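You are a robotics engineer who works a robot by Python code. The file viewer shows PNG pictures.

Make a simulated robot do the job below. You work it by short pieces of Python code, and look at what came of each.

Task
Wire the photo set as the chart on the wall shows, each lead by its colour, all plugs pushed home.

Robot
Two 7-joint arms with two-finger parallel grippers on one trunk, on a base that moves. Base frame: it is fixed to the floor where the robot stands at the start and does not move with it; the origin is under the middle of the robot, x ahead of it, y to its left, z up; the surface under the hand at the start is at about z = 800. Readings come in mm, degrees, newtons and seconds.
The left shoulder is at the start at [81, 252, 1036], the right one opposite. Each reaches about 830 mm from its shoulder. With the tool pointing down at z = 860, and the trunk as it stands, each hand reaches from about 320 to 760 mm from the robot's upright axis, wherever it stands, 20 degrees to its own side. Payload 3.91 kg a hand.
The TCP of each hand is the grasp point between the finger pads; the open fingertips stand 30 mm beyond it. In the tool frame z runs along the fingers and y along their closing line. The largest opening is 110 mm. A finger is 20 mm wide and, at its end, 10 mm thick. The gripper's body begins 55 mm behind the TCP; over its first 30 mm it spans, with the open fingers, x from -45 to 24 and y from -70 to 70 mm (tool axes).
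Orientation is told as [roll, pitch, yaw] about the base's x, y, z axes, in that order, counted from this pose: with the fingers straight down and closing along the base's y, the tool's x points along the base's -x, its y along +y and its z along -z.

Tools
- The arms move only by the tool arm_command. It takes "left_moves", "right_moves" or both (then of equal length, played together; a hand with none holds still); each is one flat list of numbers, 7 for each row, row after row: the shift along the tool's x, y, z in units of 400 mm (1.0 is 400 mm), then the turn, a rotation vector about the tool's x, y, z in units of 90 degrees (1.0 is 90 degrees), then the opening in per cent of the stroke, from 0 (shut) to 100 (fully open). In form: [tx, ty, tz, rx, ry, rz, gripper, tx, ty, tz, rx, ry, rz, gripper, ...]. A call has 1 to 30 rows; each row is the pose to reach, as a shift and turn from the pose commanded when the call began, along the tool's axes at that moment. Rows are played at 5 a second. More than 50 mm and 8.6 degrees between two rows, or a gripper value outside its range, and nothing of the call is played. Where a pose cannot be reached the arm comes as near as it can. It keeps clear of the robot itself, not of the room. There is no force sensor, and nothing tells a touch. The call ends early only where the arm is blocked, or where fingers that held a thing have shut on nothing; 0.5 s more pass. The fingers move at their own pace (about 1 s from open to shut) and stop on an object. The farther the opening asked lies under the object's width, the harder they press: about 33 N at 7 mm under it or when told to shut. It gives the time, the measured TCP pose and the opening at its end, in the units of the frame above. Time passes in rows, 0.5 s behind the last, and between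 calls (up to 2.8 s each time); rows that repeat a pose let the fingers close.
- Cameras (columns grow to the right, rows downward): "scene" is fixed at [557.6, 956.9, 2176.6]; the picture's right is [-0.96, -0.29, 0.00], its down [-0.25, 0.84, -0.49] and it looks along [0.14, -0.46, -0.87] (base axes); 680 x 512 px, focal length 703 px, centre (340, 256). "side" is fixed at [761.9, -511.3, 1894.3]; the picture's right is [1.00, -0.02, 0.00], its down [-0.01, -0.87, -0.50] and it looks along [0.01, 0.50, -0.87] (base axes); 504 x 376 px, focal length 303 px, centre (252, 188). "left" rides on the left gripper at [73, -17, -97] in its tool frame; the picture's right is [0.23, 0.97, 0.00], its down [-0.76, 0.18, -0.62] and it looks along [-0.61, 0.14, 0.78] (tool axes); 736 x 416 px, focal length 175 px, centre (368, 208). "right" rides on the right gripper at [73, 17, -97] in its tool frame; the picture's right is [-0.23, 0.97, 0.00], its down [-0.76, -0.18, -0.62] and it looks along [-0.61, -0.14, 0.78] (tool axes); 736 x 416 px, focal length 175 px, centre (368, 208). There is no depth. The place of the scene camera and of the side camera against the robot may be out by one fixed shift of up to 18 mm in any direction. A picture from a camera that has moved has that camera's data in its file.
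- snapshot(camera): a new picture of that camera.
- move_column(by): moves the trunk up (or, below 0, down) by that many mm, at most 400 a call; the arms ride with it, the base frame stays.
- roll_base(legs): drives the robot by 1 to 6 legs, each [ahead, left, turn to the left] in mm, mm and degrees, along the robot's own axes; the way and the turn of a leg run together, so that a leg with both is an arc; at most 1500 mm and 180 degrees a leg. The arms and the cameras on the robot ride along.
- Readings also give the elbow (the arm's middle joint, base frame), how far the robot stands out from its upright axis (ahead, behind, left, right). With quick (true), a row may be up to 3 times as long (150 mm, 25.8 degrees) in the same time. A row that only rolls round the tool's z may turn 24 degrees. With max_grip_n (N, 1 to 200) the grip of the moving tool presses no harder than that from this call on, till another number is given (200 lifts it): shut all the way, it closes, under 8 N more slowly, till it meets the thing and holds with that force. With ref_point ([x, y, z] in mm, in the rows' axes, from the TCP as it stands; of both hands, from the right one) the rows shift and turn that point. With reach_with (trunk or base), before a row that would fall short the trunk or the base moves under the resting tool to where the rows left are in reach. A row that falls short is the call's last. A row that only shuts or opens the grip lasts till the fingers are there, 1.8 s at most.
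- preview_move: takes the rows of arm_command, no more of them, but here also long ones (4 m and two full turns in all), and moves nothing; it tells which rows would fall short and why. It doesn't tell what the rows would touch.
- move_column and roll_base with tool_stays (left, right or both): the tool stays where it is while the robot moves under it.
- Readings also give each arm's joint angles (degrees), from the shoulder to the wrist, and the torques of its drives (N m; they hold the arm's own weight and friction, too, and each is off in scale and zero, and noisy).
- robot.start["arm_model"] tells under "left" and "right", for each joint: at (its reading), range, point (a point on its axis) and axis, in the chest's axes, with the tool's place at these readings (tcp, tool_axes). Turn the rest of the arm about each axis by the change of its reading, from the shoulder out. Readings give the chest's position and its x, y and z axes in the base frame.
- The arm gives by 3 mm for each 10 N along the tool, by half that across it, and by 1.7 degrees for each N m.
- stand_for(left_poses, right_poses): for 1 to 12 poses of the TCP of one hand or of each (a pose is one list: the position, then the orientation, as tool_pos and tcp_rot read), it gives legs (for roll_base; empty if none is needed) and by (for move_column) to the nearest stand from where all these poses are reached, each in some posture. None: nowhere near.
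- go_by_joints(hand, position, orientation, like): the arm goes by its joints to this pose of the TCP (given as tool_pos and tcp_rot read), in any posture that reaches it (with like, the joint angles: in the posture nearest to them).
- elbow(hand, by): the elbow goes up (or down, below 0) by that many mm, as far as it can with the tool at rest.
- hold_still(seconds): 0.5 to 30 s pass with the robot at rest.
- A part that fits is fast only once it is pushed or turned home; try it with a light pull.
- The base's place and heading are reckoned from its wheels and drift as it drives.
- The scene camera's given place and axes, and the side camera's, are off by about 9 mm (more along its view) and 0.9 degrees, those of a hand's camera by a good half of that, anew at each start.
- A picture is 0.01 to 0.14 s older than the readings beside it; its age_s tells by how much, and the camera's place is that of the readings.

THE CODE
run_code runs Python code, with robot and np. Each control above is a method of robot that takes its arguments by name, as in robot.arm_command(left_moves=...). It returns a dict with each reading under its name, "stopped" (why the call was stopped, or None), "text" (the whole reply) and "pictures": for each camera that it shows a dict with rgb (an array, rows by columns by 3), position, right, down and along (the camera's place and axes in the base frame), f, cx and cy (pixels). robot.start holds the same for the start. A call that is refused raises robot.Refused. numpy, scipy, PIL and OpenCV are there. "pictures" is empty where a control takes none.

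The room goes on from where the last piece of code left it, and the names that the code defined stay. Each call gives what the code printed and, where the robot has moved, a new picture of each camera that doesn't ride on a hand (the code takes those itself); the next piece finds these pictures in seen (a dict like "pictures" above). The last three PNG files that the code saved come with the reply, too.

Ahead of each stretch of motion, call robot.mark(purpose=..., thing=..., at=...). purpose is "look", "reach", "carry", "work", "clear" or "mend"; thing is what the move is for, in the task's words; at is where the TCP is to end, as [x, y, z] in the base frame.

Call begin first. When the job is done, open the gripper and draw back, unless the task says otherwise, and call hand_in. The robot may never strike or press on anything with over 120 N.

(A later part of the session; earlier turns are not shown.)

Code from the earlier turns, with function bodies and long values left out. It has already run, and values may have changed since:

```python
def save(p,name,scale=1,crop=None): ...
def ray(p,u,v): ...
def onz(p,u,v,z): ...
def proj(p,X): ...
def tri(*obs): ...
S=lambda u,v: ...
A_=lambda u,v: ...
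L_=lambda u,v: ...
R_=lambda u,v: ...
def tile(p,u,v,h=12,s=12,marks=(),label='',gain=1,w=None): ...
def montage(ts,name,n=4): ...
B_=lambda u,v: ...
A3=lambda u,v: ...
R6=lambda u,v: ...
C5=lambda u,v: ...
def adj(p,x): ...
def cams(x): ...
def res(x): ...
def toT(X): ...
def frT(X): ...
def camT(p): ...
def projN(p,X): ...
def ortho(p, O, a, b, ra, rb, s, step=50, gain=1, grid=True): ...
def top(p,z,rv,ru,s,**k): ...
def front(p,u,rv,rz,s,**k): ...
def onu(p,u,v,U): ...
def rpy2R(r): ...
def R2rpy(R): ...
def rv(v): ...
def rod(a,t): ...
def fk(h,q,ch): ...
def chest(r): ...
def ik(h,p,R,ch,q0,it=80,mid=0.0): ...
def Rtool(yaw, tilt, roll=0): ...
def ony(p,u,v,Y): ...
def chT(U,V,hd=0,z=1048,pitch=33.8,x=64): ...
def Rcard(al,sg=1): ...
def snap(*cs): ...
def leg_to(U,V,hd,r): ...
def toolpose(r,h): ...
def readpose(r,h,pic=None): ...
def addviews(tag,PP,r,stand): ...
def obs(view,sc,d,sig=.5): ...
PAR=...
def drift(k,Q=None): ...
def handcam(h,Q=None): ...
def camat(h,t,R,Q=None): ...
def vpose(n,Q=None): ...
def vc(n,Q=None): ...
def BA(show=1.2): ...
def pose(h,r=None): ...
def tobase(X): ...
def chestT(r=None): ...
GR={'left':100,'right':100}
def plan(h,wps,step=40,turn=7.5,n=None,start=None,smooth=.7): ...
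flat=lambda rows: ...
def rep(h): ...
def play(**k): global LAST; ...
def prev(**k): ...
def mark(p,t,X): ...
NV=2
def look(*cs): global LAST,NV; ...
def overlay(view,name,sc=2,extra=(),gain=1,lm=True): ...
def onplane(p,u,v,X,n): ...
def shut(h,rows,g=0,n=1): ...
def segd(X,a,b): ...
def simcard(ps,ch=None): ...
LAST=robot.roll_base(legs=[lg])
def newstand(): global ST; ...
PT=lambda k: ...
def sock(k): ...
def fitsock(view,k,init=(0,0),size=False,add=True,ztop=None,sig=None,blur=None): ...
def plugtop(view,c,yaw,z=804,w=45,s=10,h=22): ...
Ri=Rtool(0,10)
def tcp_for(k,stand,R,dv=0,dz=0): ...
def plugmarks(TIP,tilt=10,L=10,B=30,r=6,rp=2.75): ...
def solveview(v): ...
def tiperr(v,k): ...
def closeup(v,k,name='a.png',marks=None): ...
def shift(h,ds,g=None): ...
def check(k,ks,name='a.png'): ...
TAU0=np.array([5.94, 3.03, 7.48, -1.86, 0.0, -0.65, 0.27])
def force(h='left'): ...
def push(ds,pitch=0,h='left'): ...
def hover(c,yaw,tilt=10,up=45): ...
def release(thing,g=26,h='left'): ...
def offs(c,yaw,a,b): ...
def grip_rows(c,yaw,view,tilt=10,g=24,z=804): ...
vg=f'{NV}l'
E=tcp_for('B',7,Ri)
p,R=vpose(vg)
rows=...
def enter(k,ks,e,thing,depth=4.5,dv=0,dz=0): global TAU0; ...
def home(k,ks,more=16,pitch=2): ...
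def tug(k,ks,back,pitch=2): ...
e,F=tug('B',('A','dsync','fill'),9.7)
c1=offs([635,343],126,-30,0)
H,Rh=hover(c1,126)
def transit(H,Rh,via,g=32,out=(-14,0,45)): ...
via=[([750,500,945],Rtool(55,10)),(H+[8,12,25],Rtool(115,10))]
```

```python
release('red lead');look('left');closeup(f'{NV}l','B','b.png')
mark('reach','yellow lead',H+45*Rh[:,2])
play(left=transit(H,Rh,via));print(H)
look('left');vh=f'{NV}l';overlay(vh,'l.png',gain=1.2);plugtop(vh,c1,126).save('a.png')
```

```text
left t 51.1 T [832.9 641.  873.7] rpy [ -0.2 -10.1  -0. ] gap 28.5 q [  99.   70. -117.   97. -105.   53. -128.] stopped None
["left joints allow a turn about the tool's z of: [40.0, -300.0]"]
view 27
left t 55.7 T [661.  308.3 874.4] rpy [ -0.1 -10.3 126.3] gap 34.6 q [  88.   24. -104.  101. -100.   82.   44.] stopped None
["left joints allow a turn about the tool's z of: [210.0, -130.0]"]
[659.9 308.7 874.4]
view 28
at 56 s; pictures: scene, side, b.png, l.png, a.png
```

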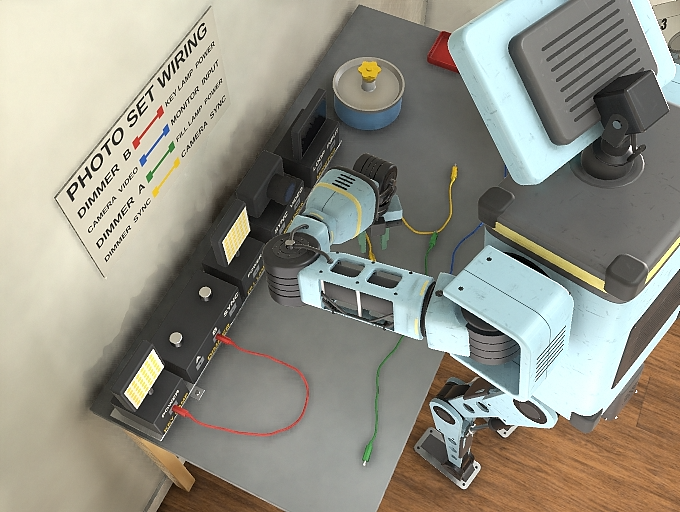

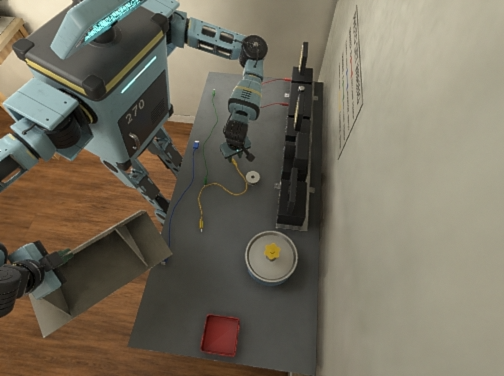

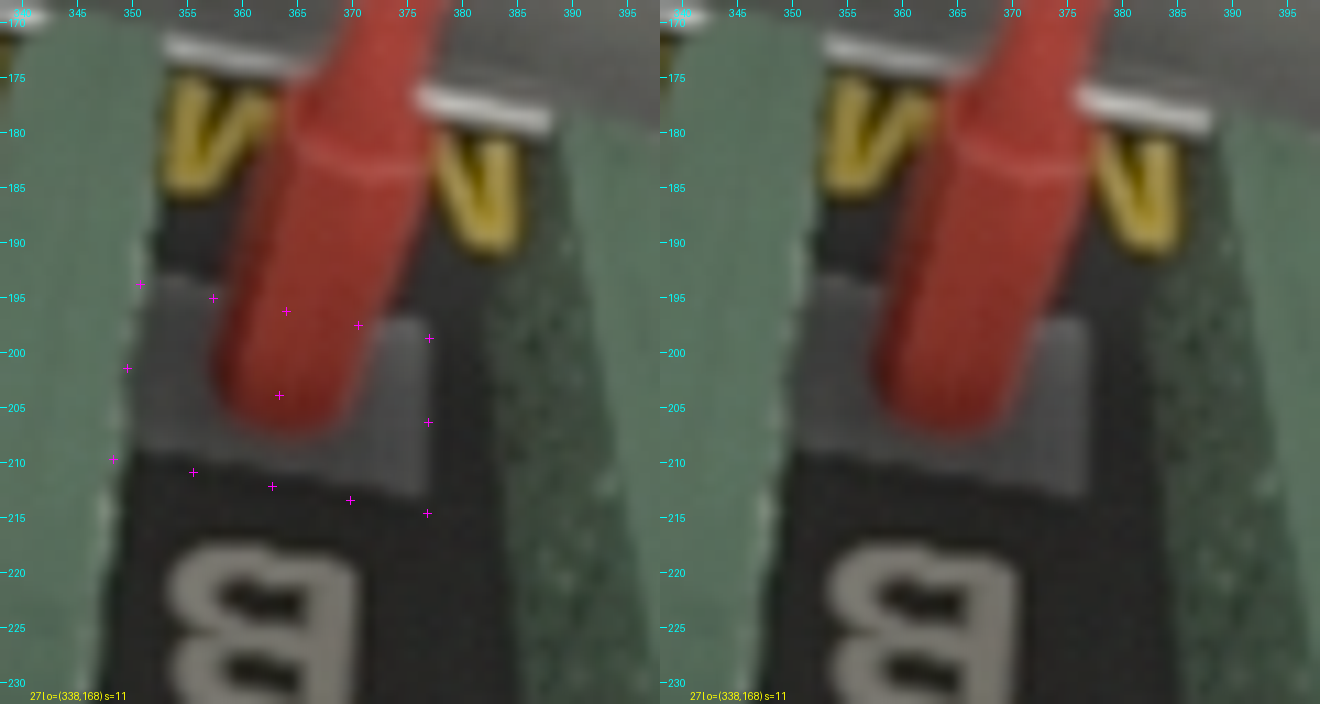

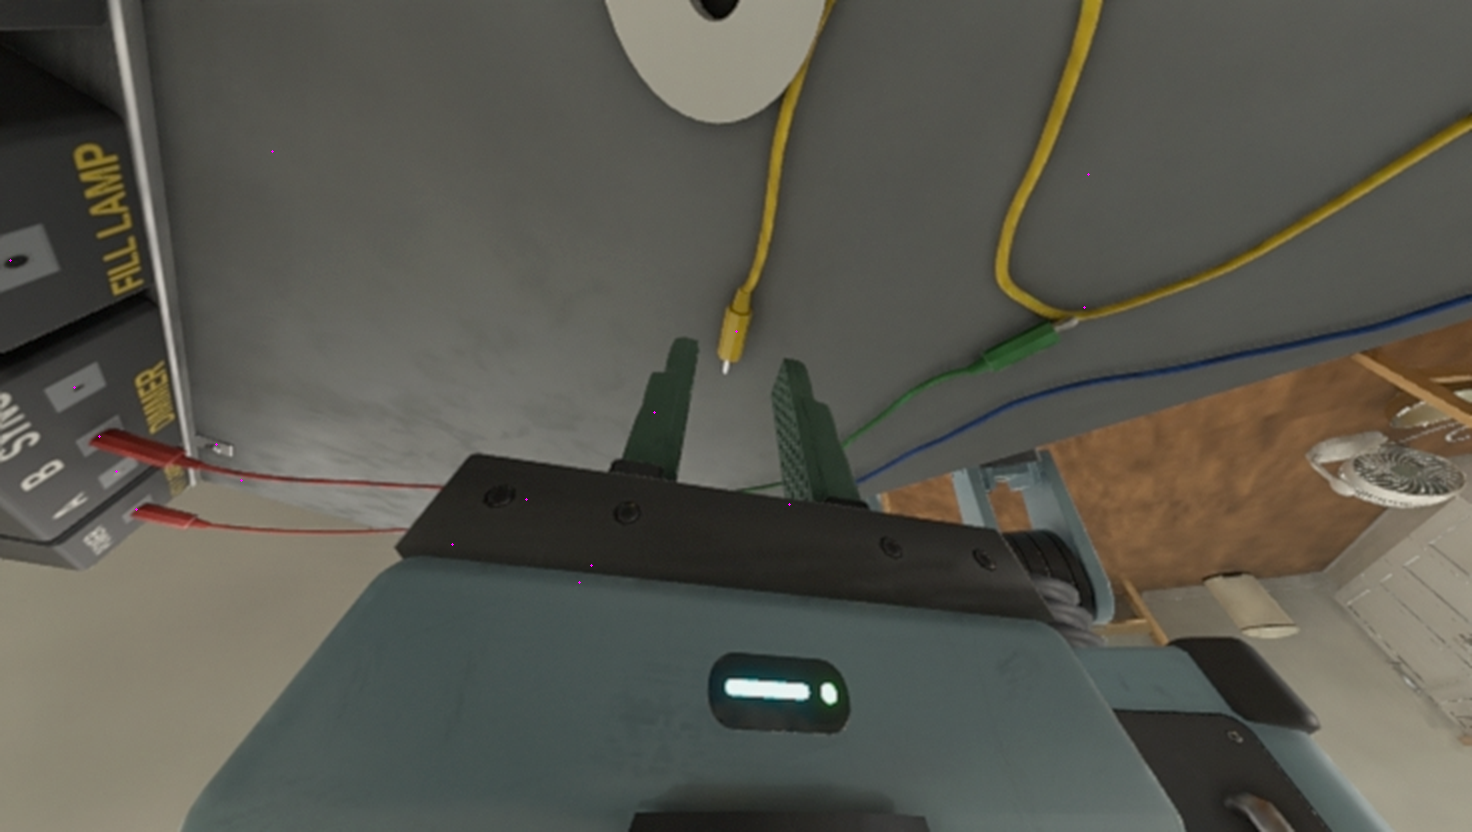

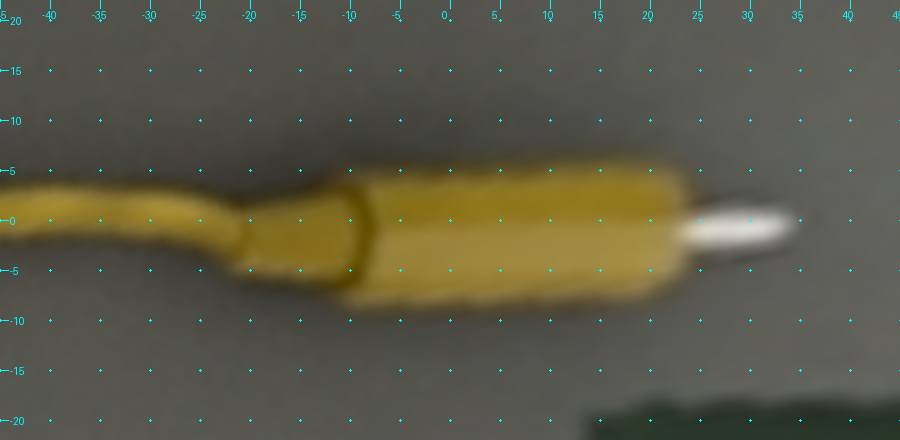

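```python
fitsock(vh,'fill',(1,-1));fitsock(vh,'dsync',(2,-1));solveview(vh)
# plug centre as seen, carried over to the refined view
PAR[('v',vh)],keep=np.zeros(6),PAR[('v',vh)].copy();uv=proj(vc(vh),offs(c1,126,-1,-1.4)+[804]);PAR[('v',vh)]=keep
c2=onz(vc(vh),*uv,804.8)[:2];yw=127.5
rows,X=grip_rows(c2,yw,vh,z=804.6);mark('reach','yellow lead',X)
play(left=rows);print(X)
look('left');vg=f'{NV}l';overlay(vg,'l.png',gain=1.2)
fitsock(vg,'dsync');solveview(vg);t,R=vpose(vg);print(t)
TIPR=np.array([-30,0,31.8]);TIPY=np.array([-33.9,0,32.5])
montage([tile(vc('21l'),368,190,28,12,plugmarks(TIPR),'red',gain=1.4,w=22),tile(vc(vg),368,190,28,12,plugmarks(TIPY,L=14,rp=1.75),vg,gain=1.4,w=22)],'a.png')
```

```text
28l fill dV,dZ,w,h [1.29, -0.78, 26.0, 20.0] rms 4.9 n 1266
28l dsync dV,dZ,w,h [1.55, -0.82, 26.0, 20.0] rms 3.9 n 778
view corr [0.4, -0.23, 0.2, 0.01, -0.03, -0.03] res [-0.2  0.3 -0.3  0.3]
left t 57.5 T [655.8 315.2 830.8] rpy [  0.1  -9.4 127.1] gap 11.8 q [  84.   24. -106.   98. -104.   77.   44.] stopped None
["left joints allow a turn about the tool's z of: [210.0, -130.0]"]
[657.9 314.6 830.7]
view 29
Traceback (most recent call last):
  File "code47", line 9, in <module>
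    fitsock(vg,'dsync');solveview(vg);t,R=vpose(vg);print(t)
    ~~~~~~~^^^^^^^^^^^^
  File "code28", line 11, in fitsock
    ga=np.hypot(*np.gradient(a));gb=np.hypot(*np.gradient(b))
                 ~~~~~~~~~~~^^^
ValueError: Shape of array too small to calculate a numerical gradient, at least (edge_order + 1) elements are required.
at 57 s; pictures: scene, side, l.png
```

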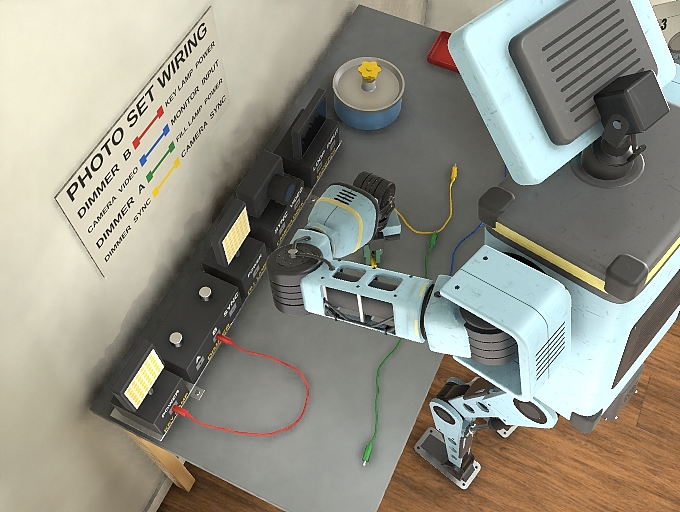

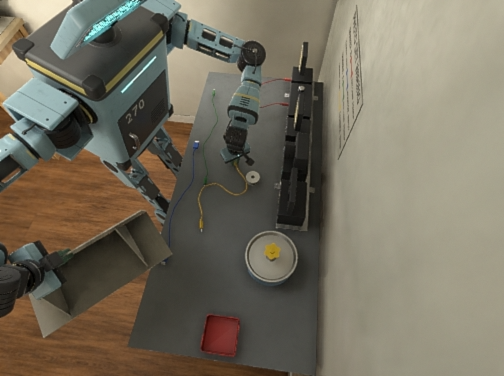

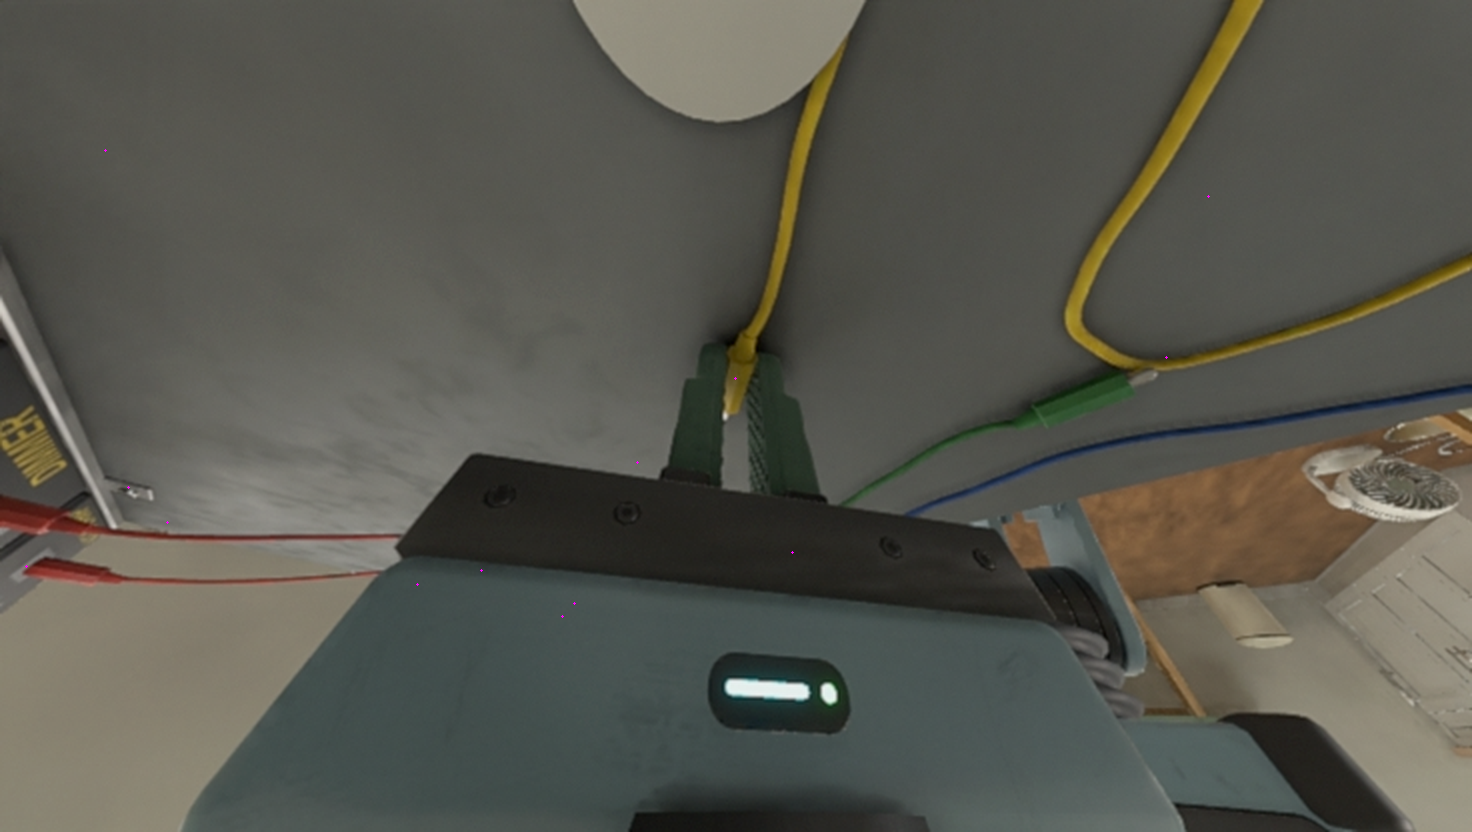

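```python
TIPR=np.array([-30,0,31.8]);TIPY=np.array([-33.9,0,32.2]);TIP=TIPY
Ri=Rtool(0,9.6)
E=tcp_for('dsync',7,Ri);p,R=vpose(vg)
rows,ps=plan('left',[(p+[-3,15,50],Rtool(120,10)),([700,500,900],Rtool(45,10)),(E+[-35,-4,3],Rtool(3,10)),(E,Ri)],step=35,start=(p,R))
prev(left=rows)
mark('carry','yellow lead',E)
play(left=rows)
e=check('dsync',('A','fill','csync'));overlay(f'{NV}l','l.png',gain=1.2)
montage([tile(vc('21l'),368,190,28,10,plugmarks(TIPR),'red',gain=1.4,w=22)]+[tile(vc(v),368,190,28,10,plugmarks(TIPY,L=14,rp=1.75),v,gain=1.4,w=22) for v in(vg,f'{NV}l')],'b.png')
```

```text
{'left': 20} every row is in reach
left t 61.8 T [812.6 576.2 875.4] rpy [ 0.1 -9.2  0.1] gap 11.8 q [ 102.   64. -121.  103. -108.   55. -115.] stopped None
["left joints allow a turn about the tool's z of: [60.0, -290.0]"]
view 30
30l A dV,dZ,w,h [-0.04, -0.25, 26.0, 20.0] rms 4.5 n 586
30l fill dV,dZ,w,h [-0.24, 0.01, 26.0, 20.0] rms 3.3 n 1029
30l csync dV,dZ,w,h [0.42, 0.26, 26.0, 20.0] rms 2.4 n 1440
view corr [-0.06, 0.3, 0.1, -0.0, -0.0, -0.08] res [-0.1  0.6 -0.3  0.1  0.3 -0.3]
tip - socket [-6.72, 0.31, -0.38] rpy [ 0.1 -9.2  0.1]
torques [9.68, 0.99, 7.6, 0.3, -0.01, -0.54, 0.27]
at 62 s; pictures: scene, side, a.png, l.png, b.png
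```

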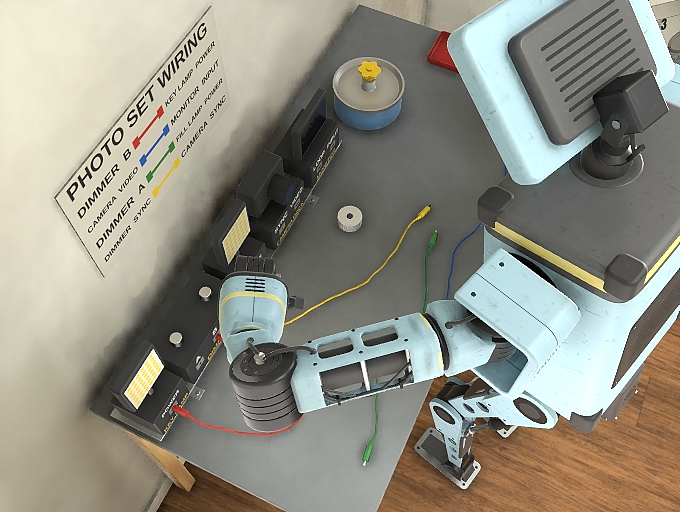

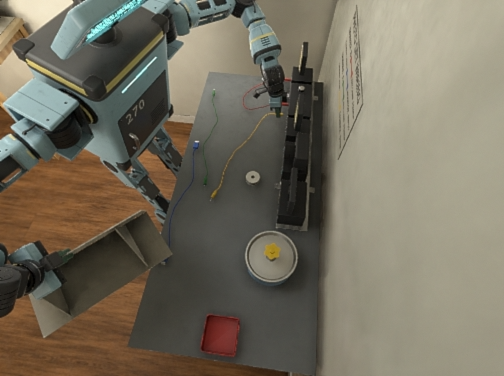

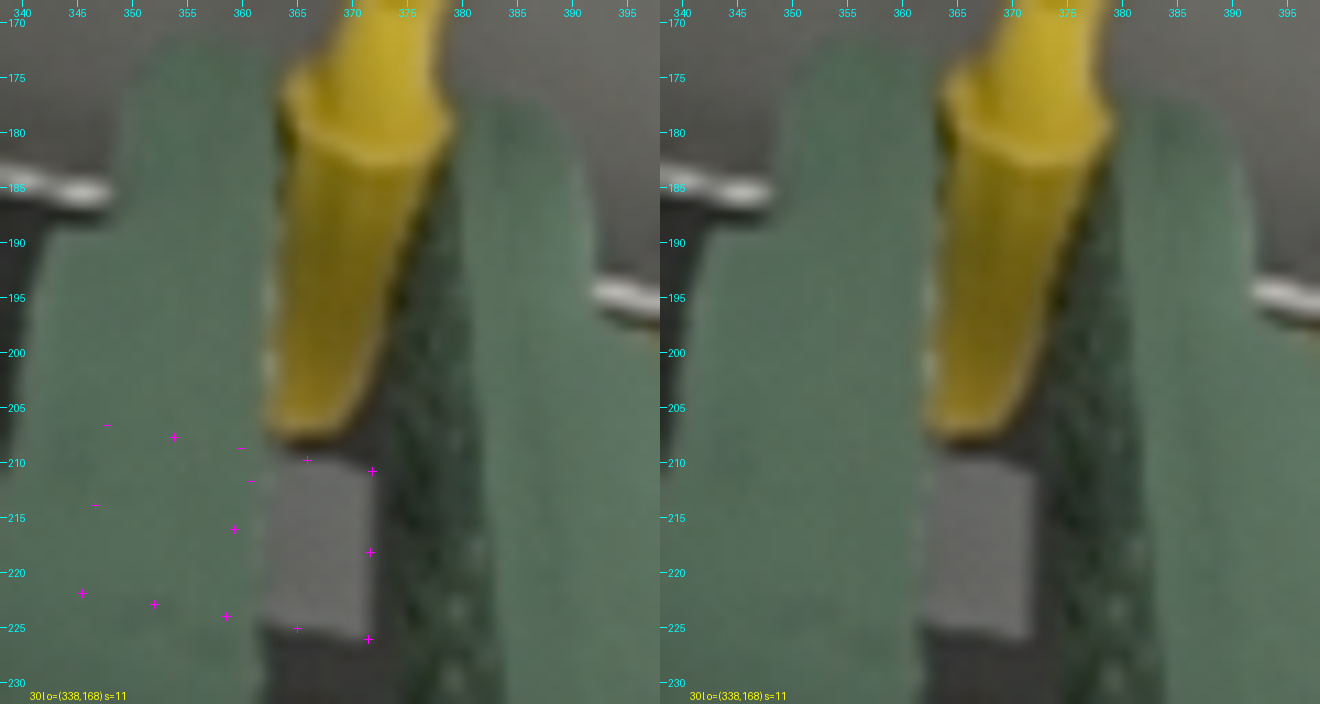

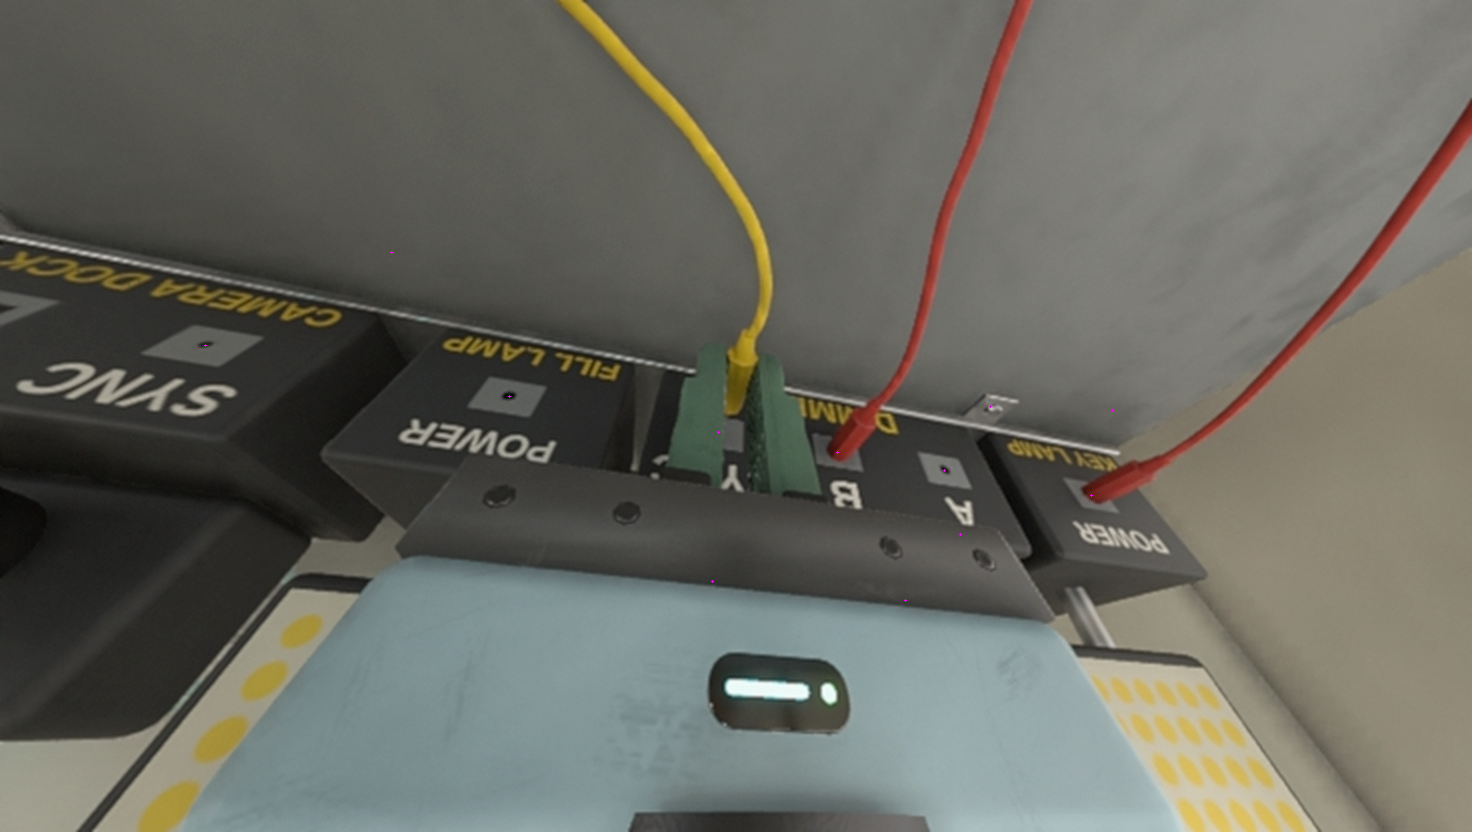

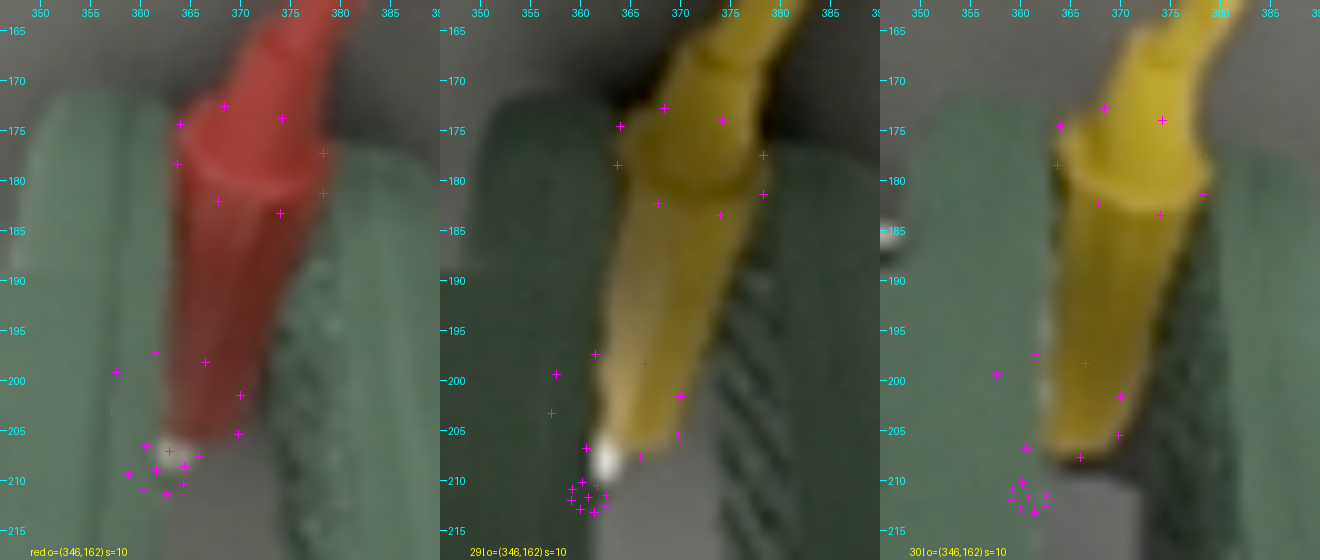

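```python
ks=('A','fill','csync')
e,F=enter('dsync',ks,e,'yellow lead',depth=5,dz=-.1)
if F[0]<6 and e[0]>2.8: e,F=home('dsync',ks,more=18.5,pitch=1.5)
```

```text
left t 62.9 T [823.4 575.2 875.4] rpy [ 0.1 -9.2  0.3] gap 11.8 q [ 102.   63. -121.  101. -107.   55. -116.] stopped None
["left joints allow a turn about the tool's z of: [60.0, -290.0]"]
view 31
31l A dV,dZ,w,h [0.12, 0.72, 26.0, 20.0] rms 4.8 n 613
31l fill dV,dZ,w,h [0.57, 0.82, 26.0, 20.0] rms 3.3 n 1106
31l csync dV,dZ,w,h [1.43, 0.99, 26.0, 20.0] rms 2.5 n 1574
view corr [-0.36, -0.24, -0.43, -0.03, 0.02, -0.08] res [-0.2  0.2 -0.1 -0.3  0.1 -0.3]
tip - socket [3.55, -0.14, -0.47] rpy [ 0.1 -9.1  0.2]
torques [10.4, 0.12, 7.99, -1.22, -0.15, -0.53, 0.23]
force on socket [ 1.8  0.5 -0.5]
left t 64.1 T [834.8 575.4 874.5] rpy [ 0.5 -9.6 -0.1] gap 11.8 q [ 101.   61. -120.   98. -106.   55. -118.] stopped None
["left joints allow a turn about the tool's z of: [50.0, -290.0]"]
view 32
32l A dV,dZ,w,h [-0.69, 0.8, 26.0, 20.0] rms 4.7 n 649
32l fill dV,dZ,w,h [-0.19, 0.74, 26.0, 20.0] rms 3.3 n 1198
32l csync dV,dZ,w,h [0.72, 0.85, 26.0, 20.0] rms 2.6 n 1752
view corr [-0.36, 0.43, -0.39, -0.05, 0.01, -0.06] res [-0.1  0.7 -0.3 -0.3  0.3 -0.3]
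tip - socket [15.15, -0.15, -0.63] rpy [ 0.4 -9.5 -0.2]
torques [14.85, 0.8, 11.38, -6.64, -1.83, -2.2, 0.27]
force on socket [16.6 -0.2 -3.8]
at 64 s; pictures: scene, side, a.png, b.png
```

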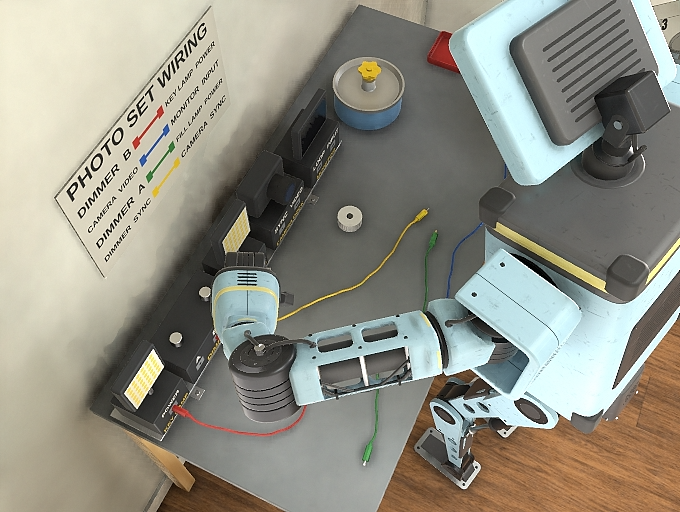

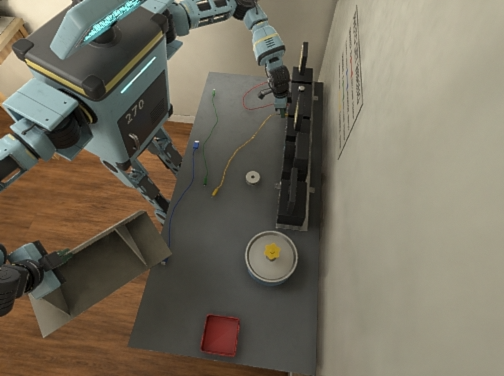

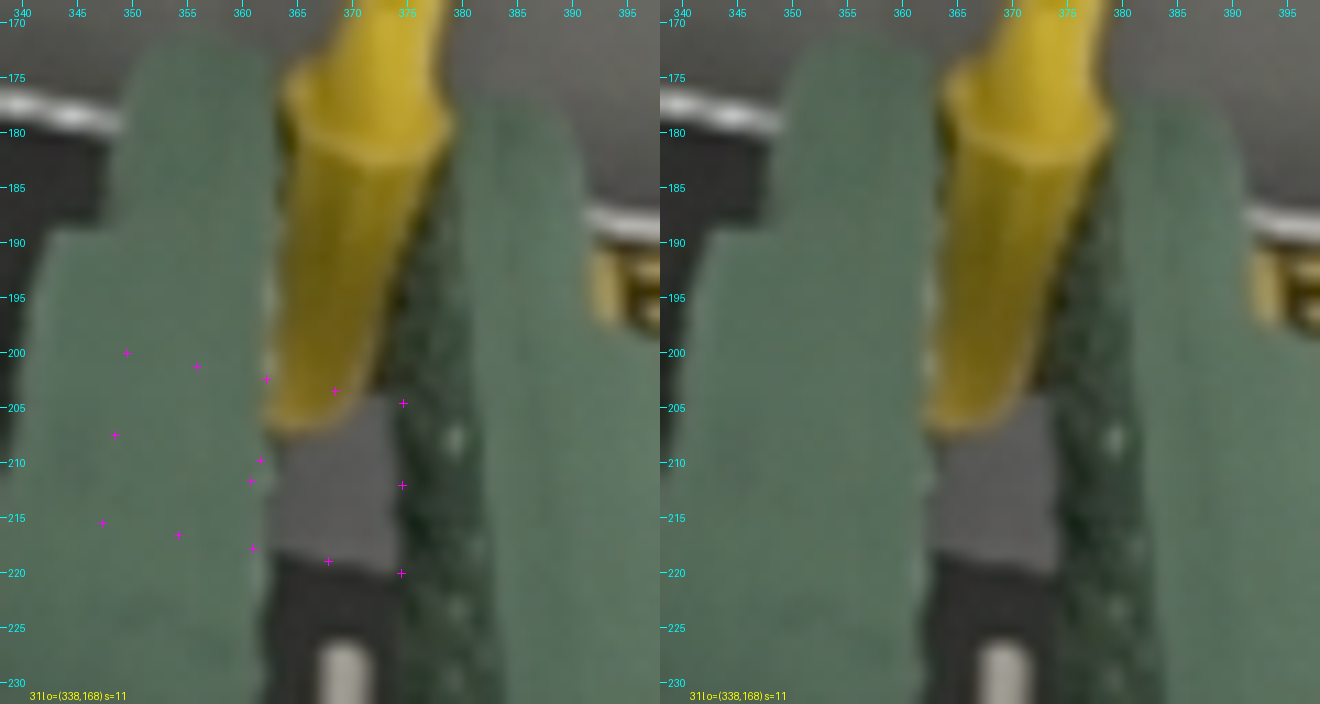

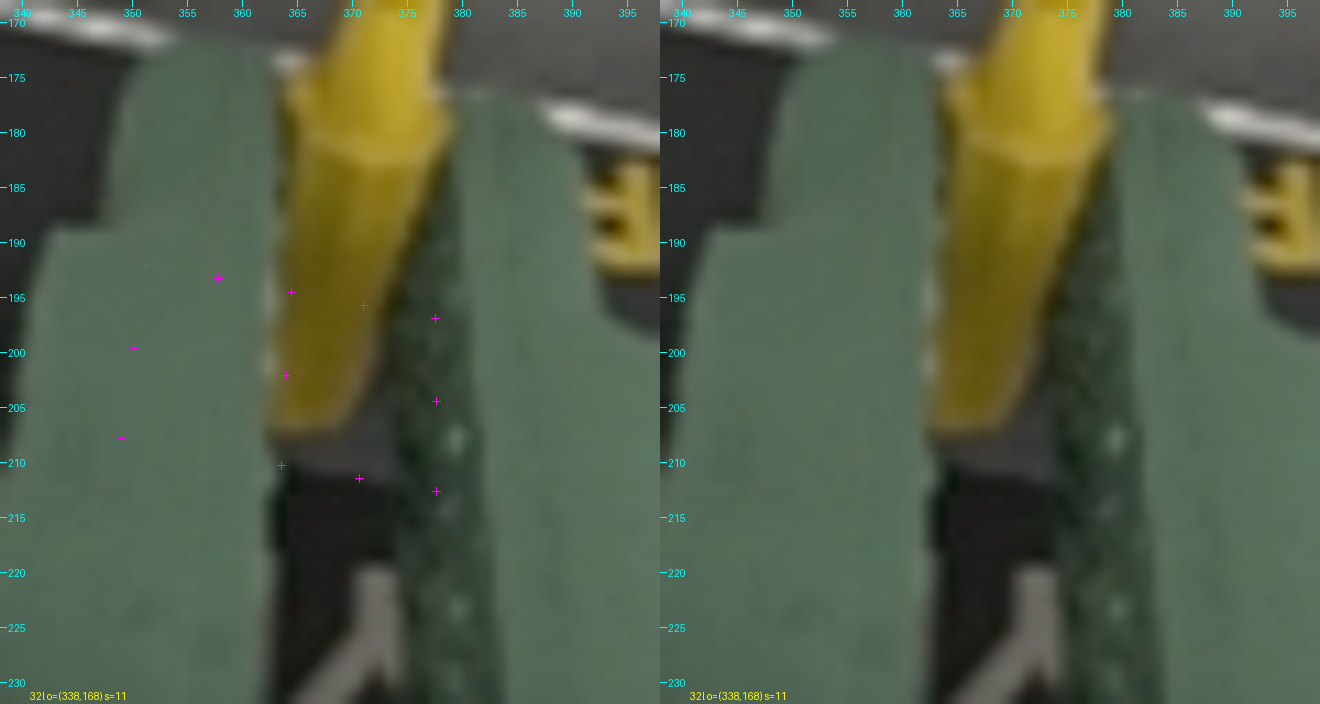

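```python
e,F=tug('dsync',ks,9.8,1.5)
for v,L in(('3',[(17,612),(138,533),(180,565),(55,632),(218,556),(190,528)]),('4',[(208,497),(300,447),(328,472),(238,527),(343,478)])):
    t,R=vpose(v+'r')
    print([ (R.T@(onplane(vc(v+'l'),a/2,b/2,t+R@[-45,0,0],R[:,0])-t)).round() .tolist() for a,b in L])
look('scene','side')
montage([top(vc(f'{NV}scene'),804,(300,50),(700,520),4,step=10),top(vc(f'{NV}side'),804,(300,50),(700,520),4,step=10)],'b.png',1)
```

```text
left t 64.9 T [834.9 575.4 874.7] rpy [ 0.2 -9.3 -0. ] gap 11.8 q [ 101.   62. -120.   98. -106.   55. -118.] stopped None
["left joints allow a turn about the tool's z of: [50.0, -290.0]"]
view 33
33l A dV,dZ,w,h [-0.01, -0.98, 26.0, 20.0] rms 5.3 n 637
33l fill dV,dZ,w,h [-0.63, -0.58, 26.0, 20.0] rms 3.7 n 1181
33l csync dV,dZ,w,h [0.13, -0.24, 26.0, 20.0] rms 2.7 n 1724
view corr [0.1, 0.59, 0.56, -0.01, -0.01, -0.11] res [-0.   0.8 -0.3  0.3  0.5 -0.3]
tip - socket [15.07, -0.19, -0.71] rpy [ 0.3 -9.2 -0.1]
torques [9.97, -0.79, 7.64, 0.42, 0.27, -0.56, 0.27]
force on socket [-1.1 -0.7  0.4]
[[-45.0, 60.0, -70.0], [-45.0, 65.0, -38.0], [-45.0, 13.0, -58.0], [-45.0, 27.0, -86.0], [-45.0, -6.0, -55.0], [-45.0, 44.0, -36.0]]
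[[-45.0, 60.0, -80.0], [-45.0, 56.0, -50.0], [-45.0, 9.0, -59.0], [-45.0, 13.0, -96.0], [-45.0, -14.0, -60.0]]
view 34
at 65 s; pictures: scene, side, a.png, b.png
```

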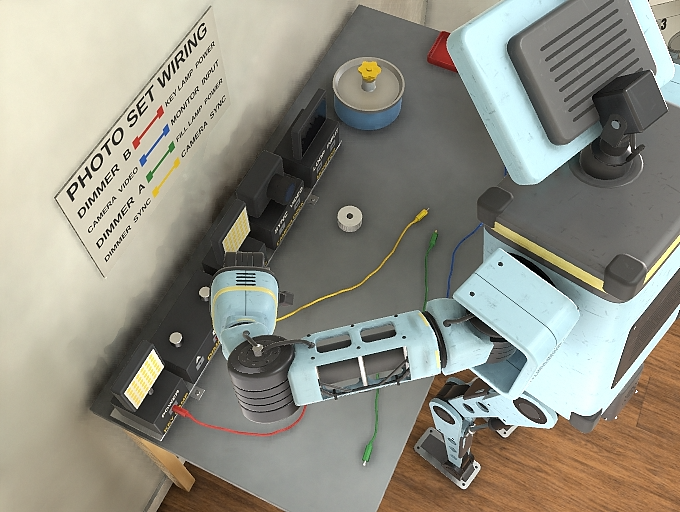

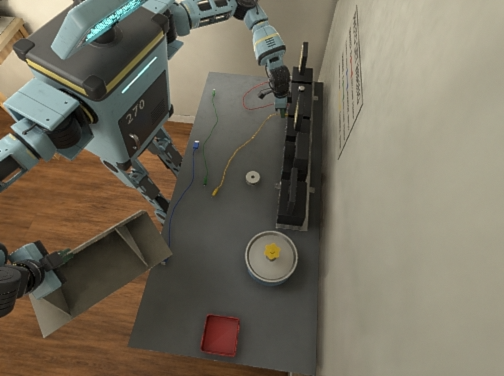

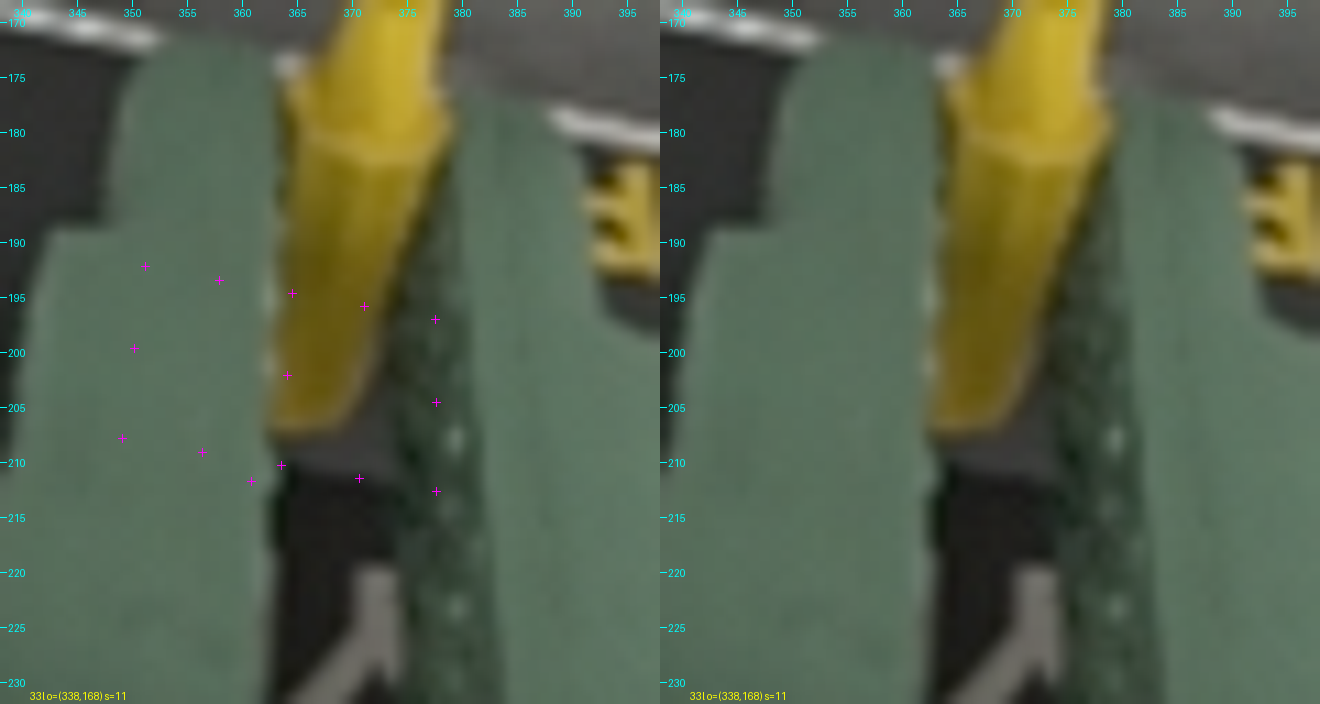

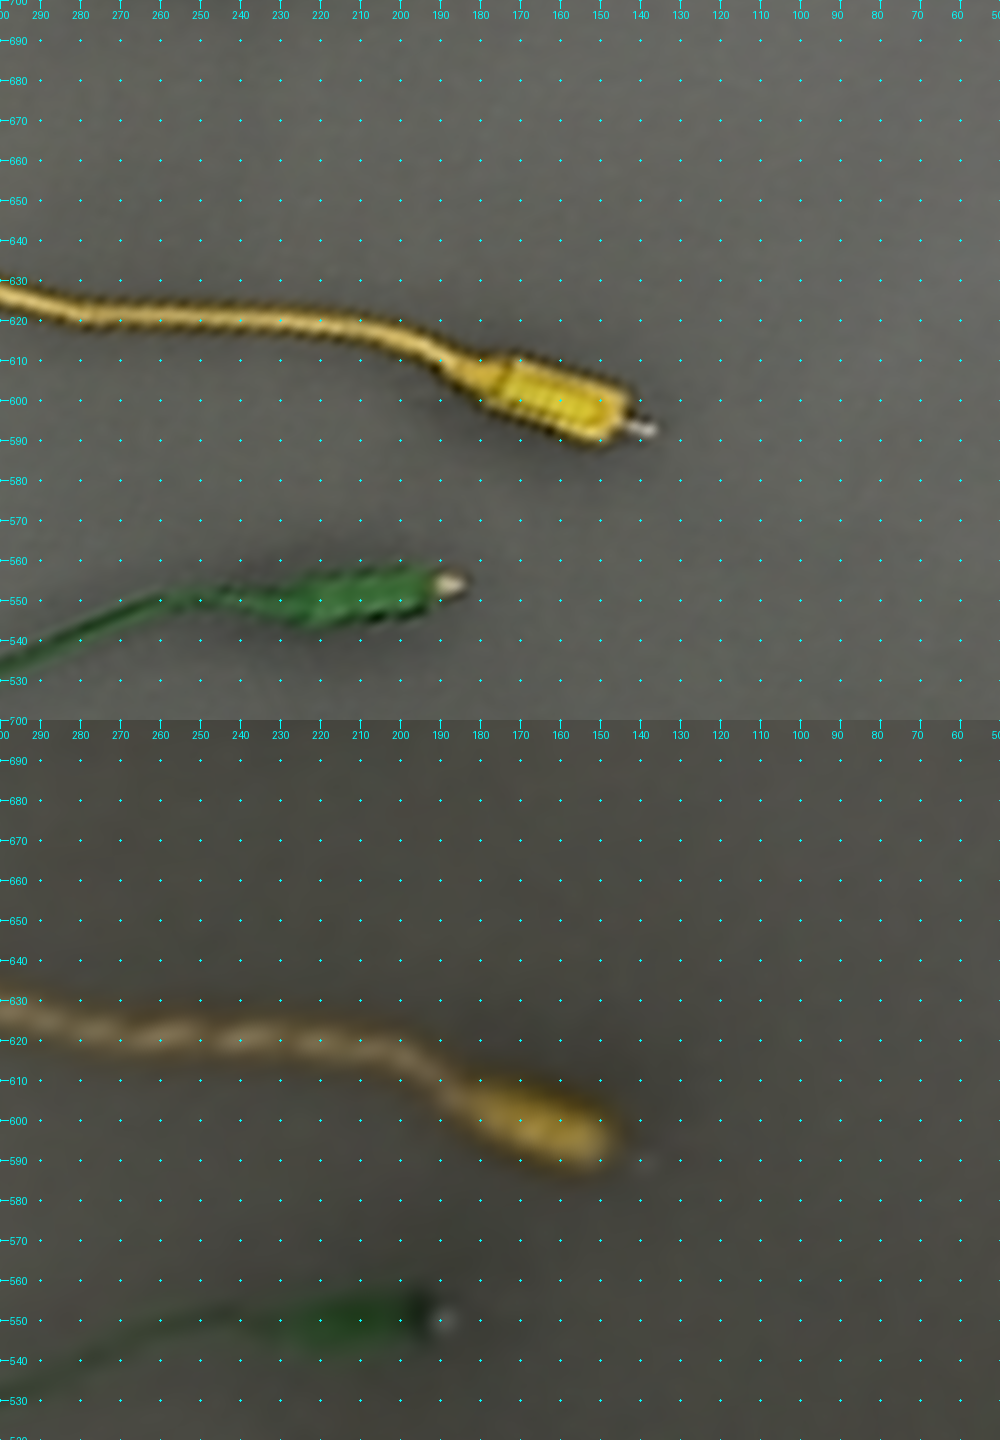

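```python
def intool(view,hv):
    c=dict(vc(view));t,R=vpose(hv);c['position']=R.T@(c['position']-t)
    for k in('right','down','along'): c[k]=R.T@c[k]
    return c
ims=[]
for v in('3','4'):
    c=intool(v+'l',v+'r');print(c['position']);ims.append(ortho(c,[-45,0,0],[0,1,0],[0,0,1],(-90,110),(-150,40),3.5,step=10,gain=1.5))
for v,h in(('0side','0l'),('0scene','0r')):
    c=intool(v,h);print(c['position']);ims.append(ortho(c,[0,0,0],[1,0,0],[0,0,1],(-90,110),(-150,40),3.5,step=10,gain=1.5))
montage(ims,'a.png',2)
c3,c4=intool('3l','3r'),intool('4l','4r')
for a,b in(((17,612),(208,497)),((138,533),(300,447)),((180,565),(328,472)),((55,632),(238,527)),((218,556),(343,478))): print(tri((c3,a[0]/2,a[1]/2),(c4,b[0]/2,b[1]/2)))
```

```text
[-139.4  294.4   45.5]
[-139.2  292.6  -13.1]
[-264.6 -756.3 -848.2]
[ -138.8  1106.  -1109.3]
(array([-25.8,  12.5, -93.2]), [0.0, 0.0])
(array([-25.4,  12.4, -56.7]), [2.0, 2.0])
(array([-45.8,  13.5, -57.9]), [0.7, 0.7])
(array([ -37. ,   -3.5, -100.7]), [2.5, 2.5])
(array([-39.8, -26.4, -62.2]), [1.3, 1.3])
at 65 s; pictures: a.png
```

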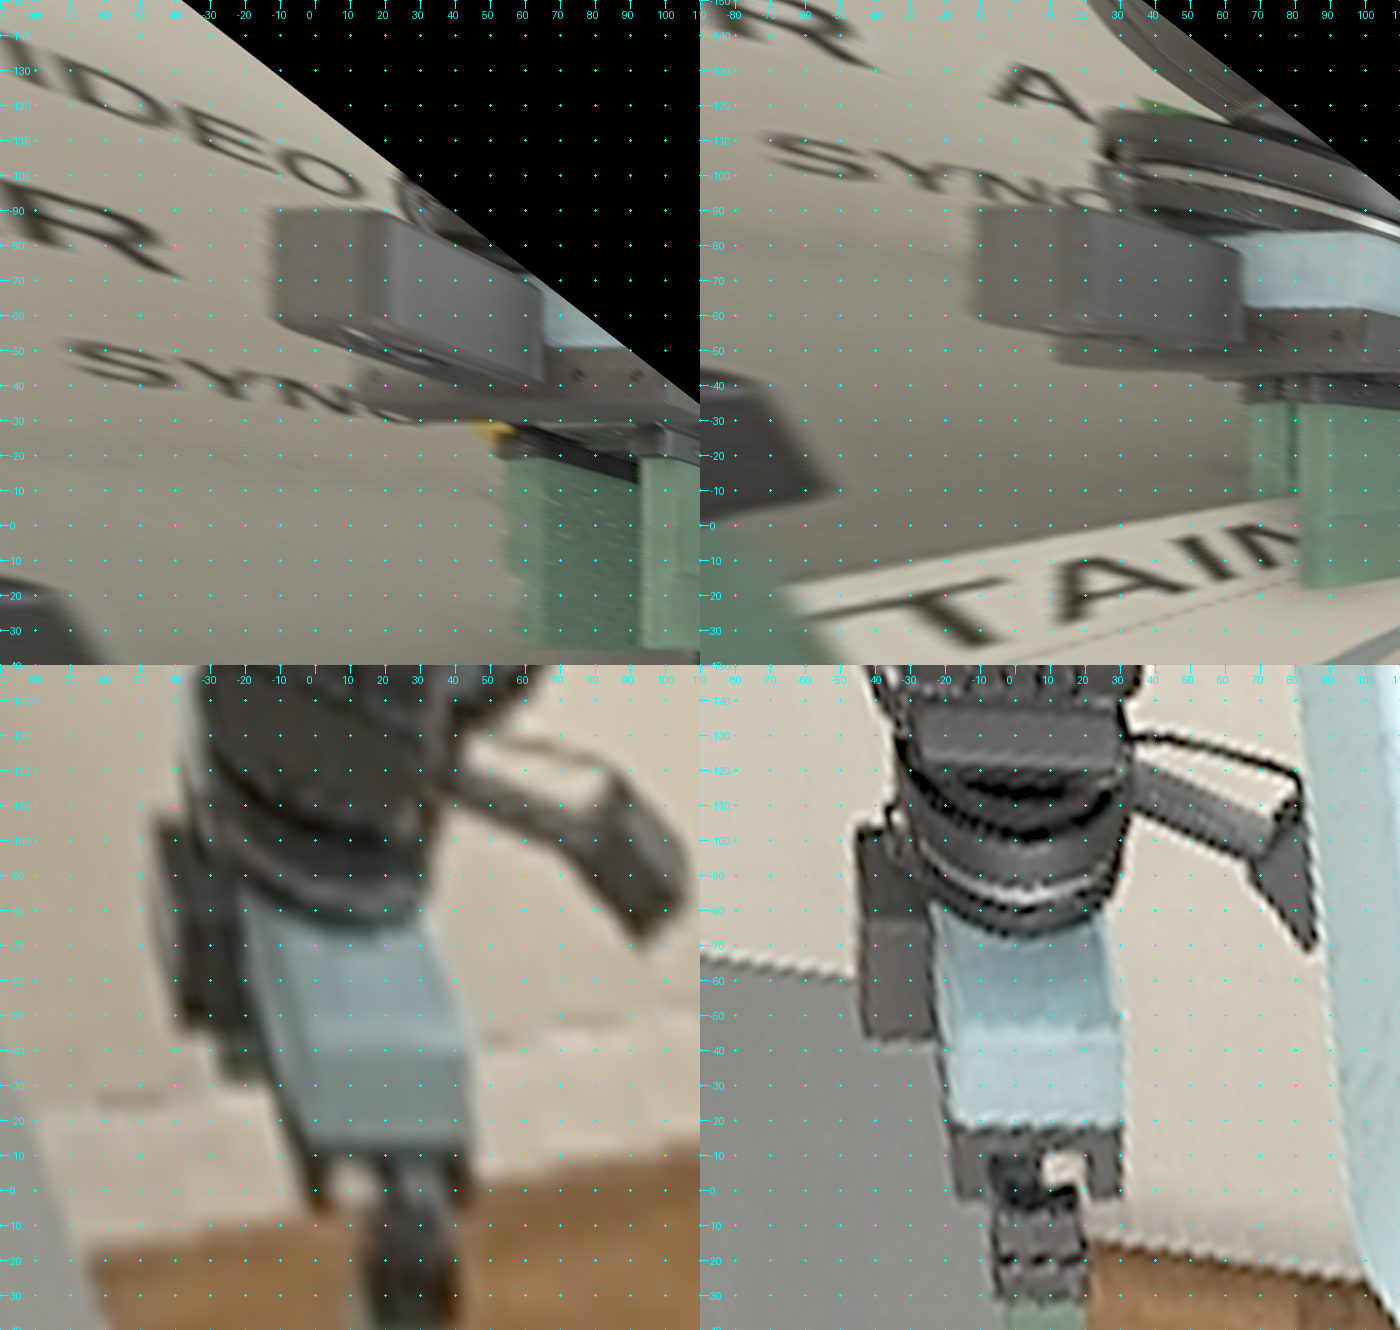

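```python
def gp(tilt,depth=5.2): a=np.radians(tilt);return np.array([0,0,30-(depth-10*np.sin(a))/np.cos(a)])
GP=gp(18);c1=[602,167];yw=-108.5
for y_ in(-108.5,-100):
    H,Rh=hover(c1,y_,18)
    via=[([725,440,945],Rtool(-40,14)),(H+[8,25,25],Rtool(y_+10,18))]
    prev(left=transit(H,Rh,via))
    for dz in(0,45): 
        q,e_,a,pt=ik('left',H+dz*Rh[:,2],Rh,chestT(),LAST['left_joint angles']);print(q.round(),round(e_),pt[3].round())
```

```text
{'left': 18} every row is in reach
[ 107.    6. -129.  102.  -97.   33. -172.] 0 [ 697.  473. 1249.]
[ 101.    2. -131.   95. -100.   32. -172.] 0 [ 690.  454. 1213.]
{'left': 17} every row is in reach
[  99.   11. -120.  104. -108.   44. -161.] 0 [ 703.  501. 1207.]
[  95.    7. -123.   97. -110.   40. -161.] 0 [ 693.  478. 1181.]
at 65 s; pictures: scene, side
```

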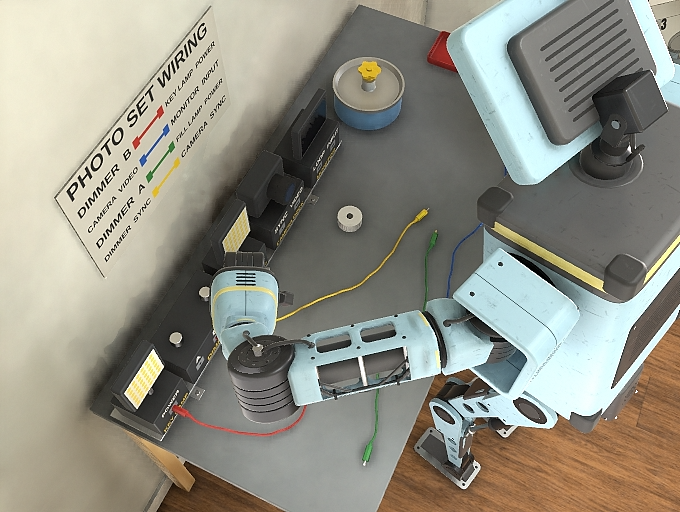

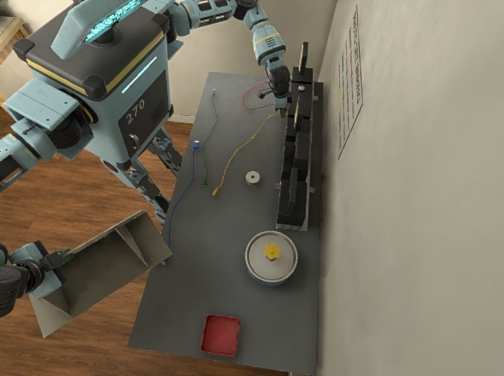

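```python
r_=push([[-1.4,0,0]]);play(left=r_);force();print(pose('left')[0])
release('yellow lead');look('left');closeup(f'{NV}l','dsync','b.png')
yw=-106
H,Rh=hover(c1,yw,18);via=[([725,440,945],Rtool(-40,14)),(H+[8,25,25],Rtool(yw+10,18))]
mark('reach','yellow lead',H+45*Rh[:,2])
play(left=transit(H,Rh,via));print(H)
look('left');vh=f'{NV}l';overlay(vh,'l.png',gain=1.2);plugtop(vh,c1,yw,z=804.8).save('a.png')
```

```text
left t 65.2 T [834.8 575.4 874.6] rpy [ 0.3 -9.5 -0.1] gap 11.8 q [ 101.   62. -120.   99. -106.   55. -118.] stopped None
["left joints allow a turn about the tool's z of: [50.0, -290.0]"]
force on socket [-4.8 -0.   2.8]
[834.8 575.4 874.6]
left t 65.8 T [832.2 574.9 875.3] rpy [ 0.3 -9.6 -0.2] gap 28.3 q [ 101.   62. -120.   99. -106.   55. -118.] stopped None
["left joints allow a turn about the tool's z of: [50.0, -290.0]"]
view 35
left t 69.8 T [610.6 187.1 874.1] rpy [  -0.5  -18.  -105.4] gap 34.7 q [  97.   12. -117.  102. -104.   46. -172.] stopped None
["left joints allow a turn about the tool's z of: [0.0, -360.0]"]
[608.2 188.6 873.2]
view 36
at 70 s; pictures: scene, side, b.png, l.png, a.png
```

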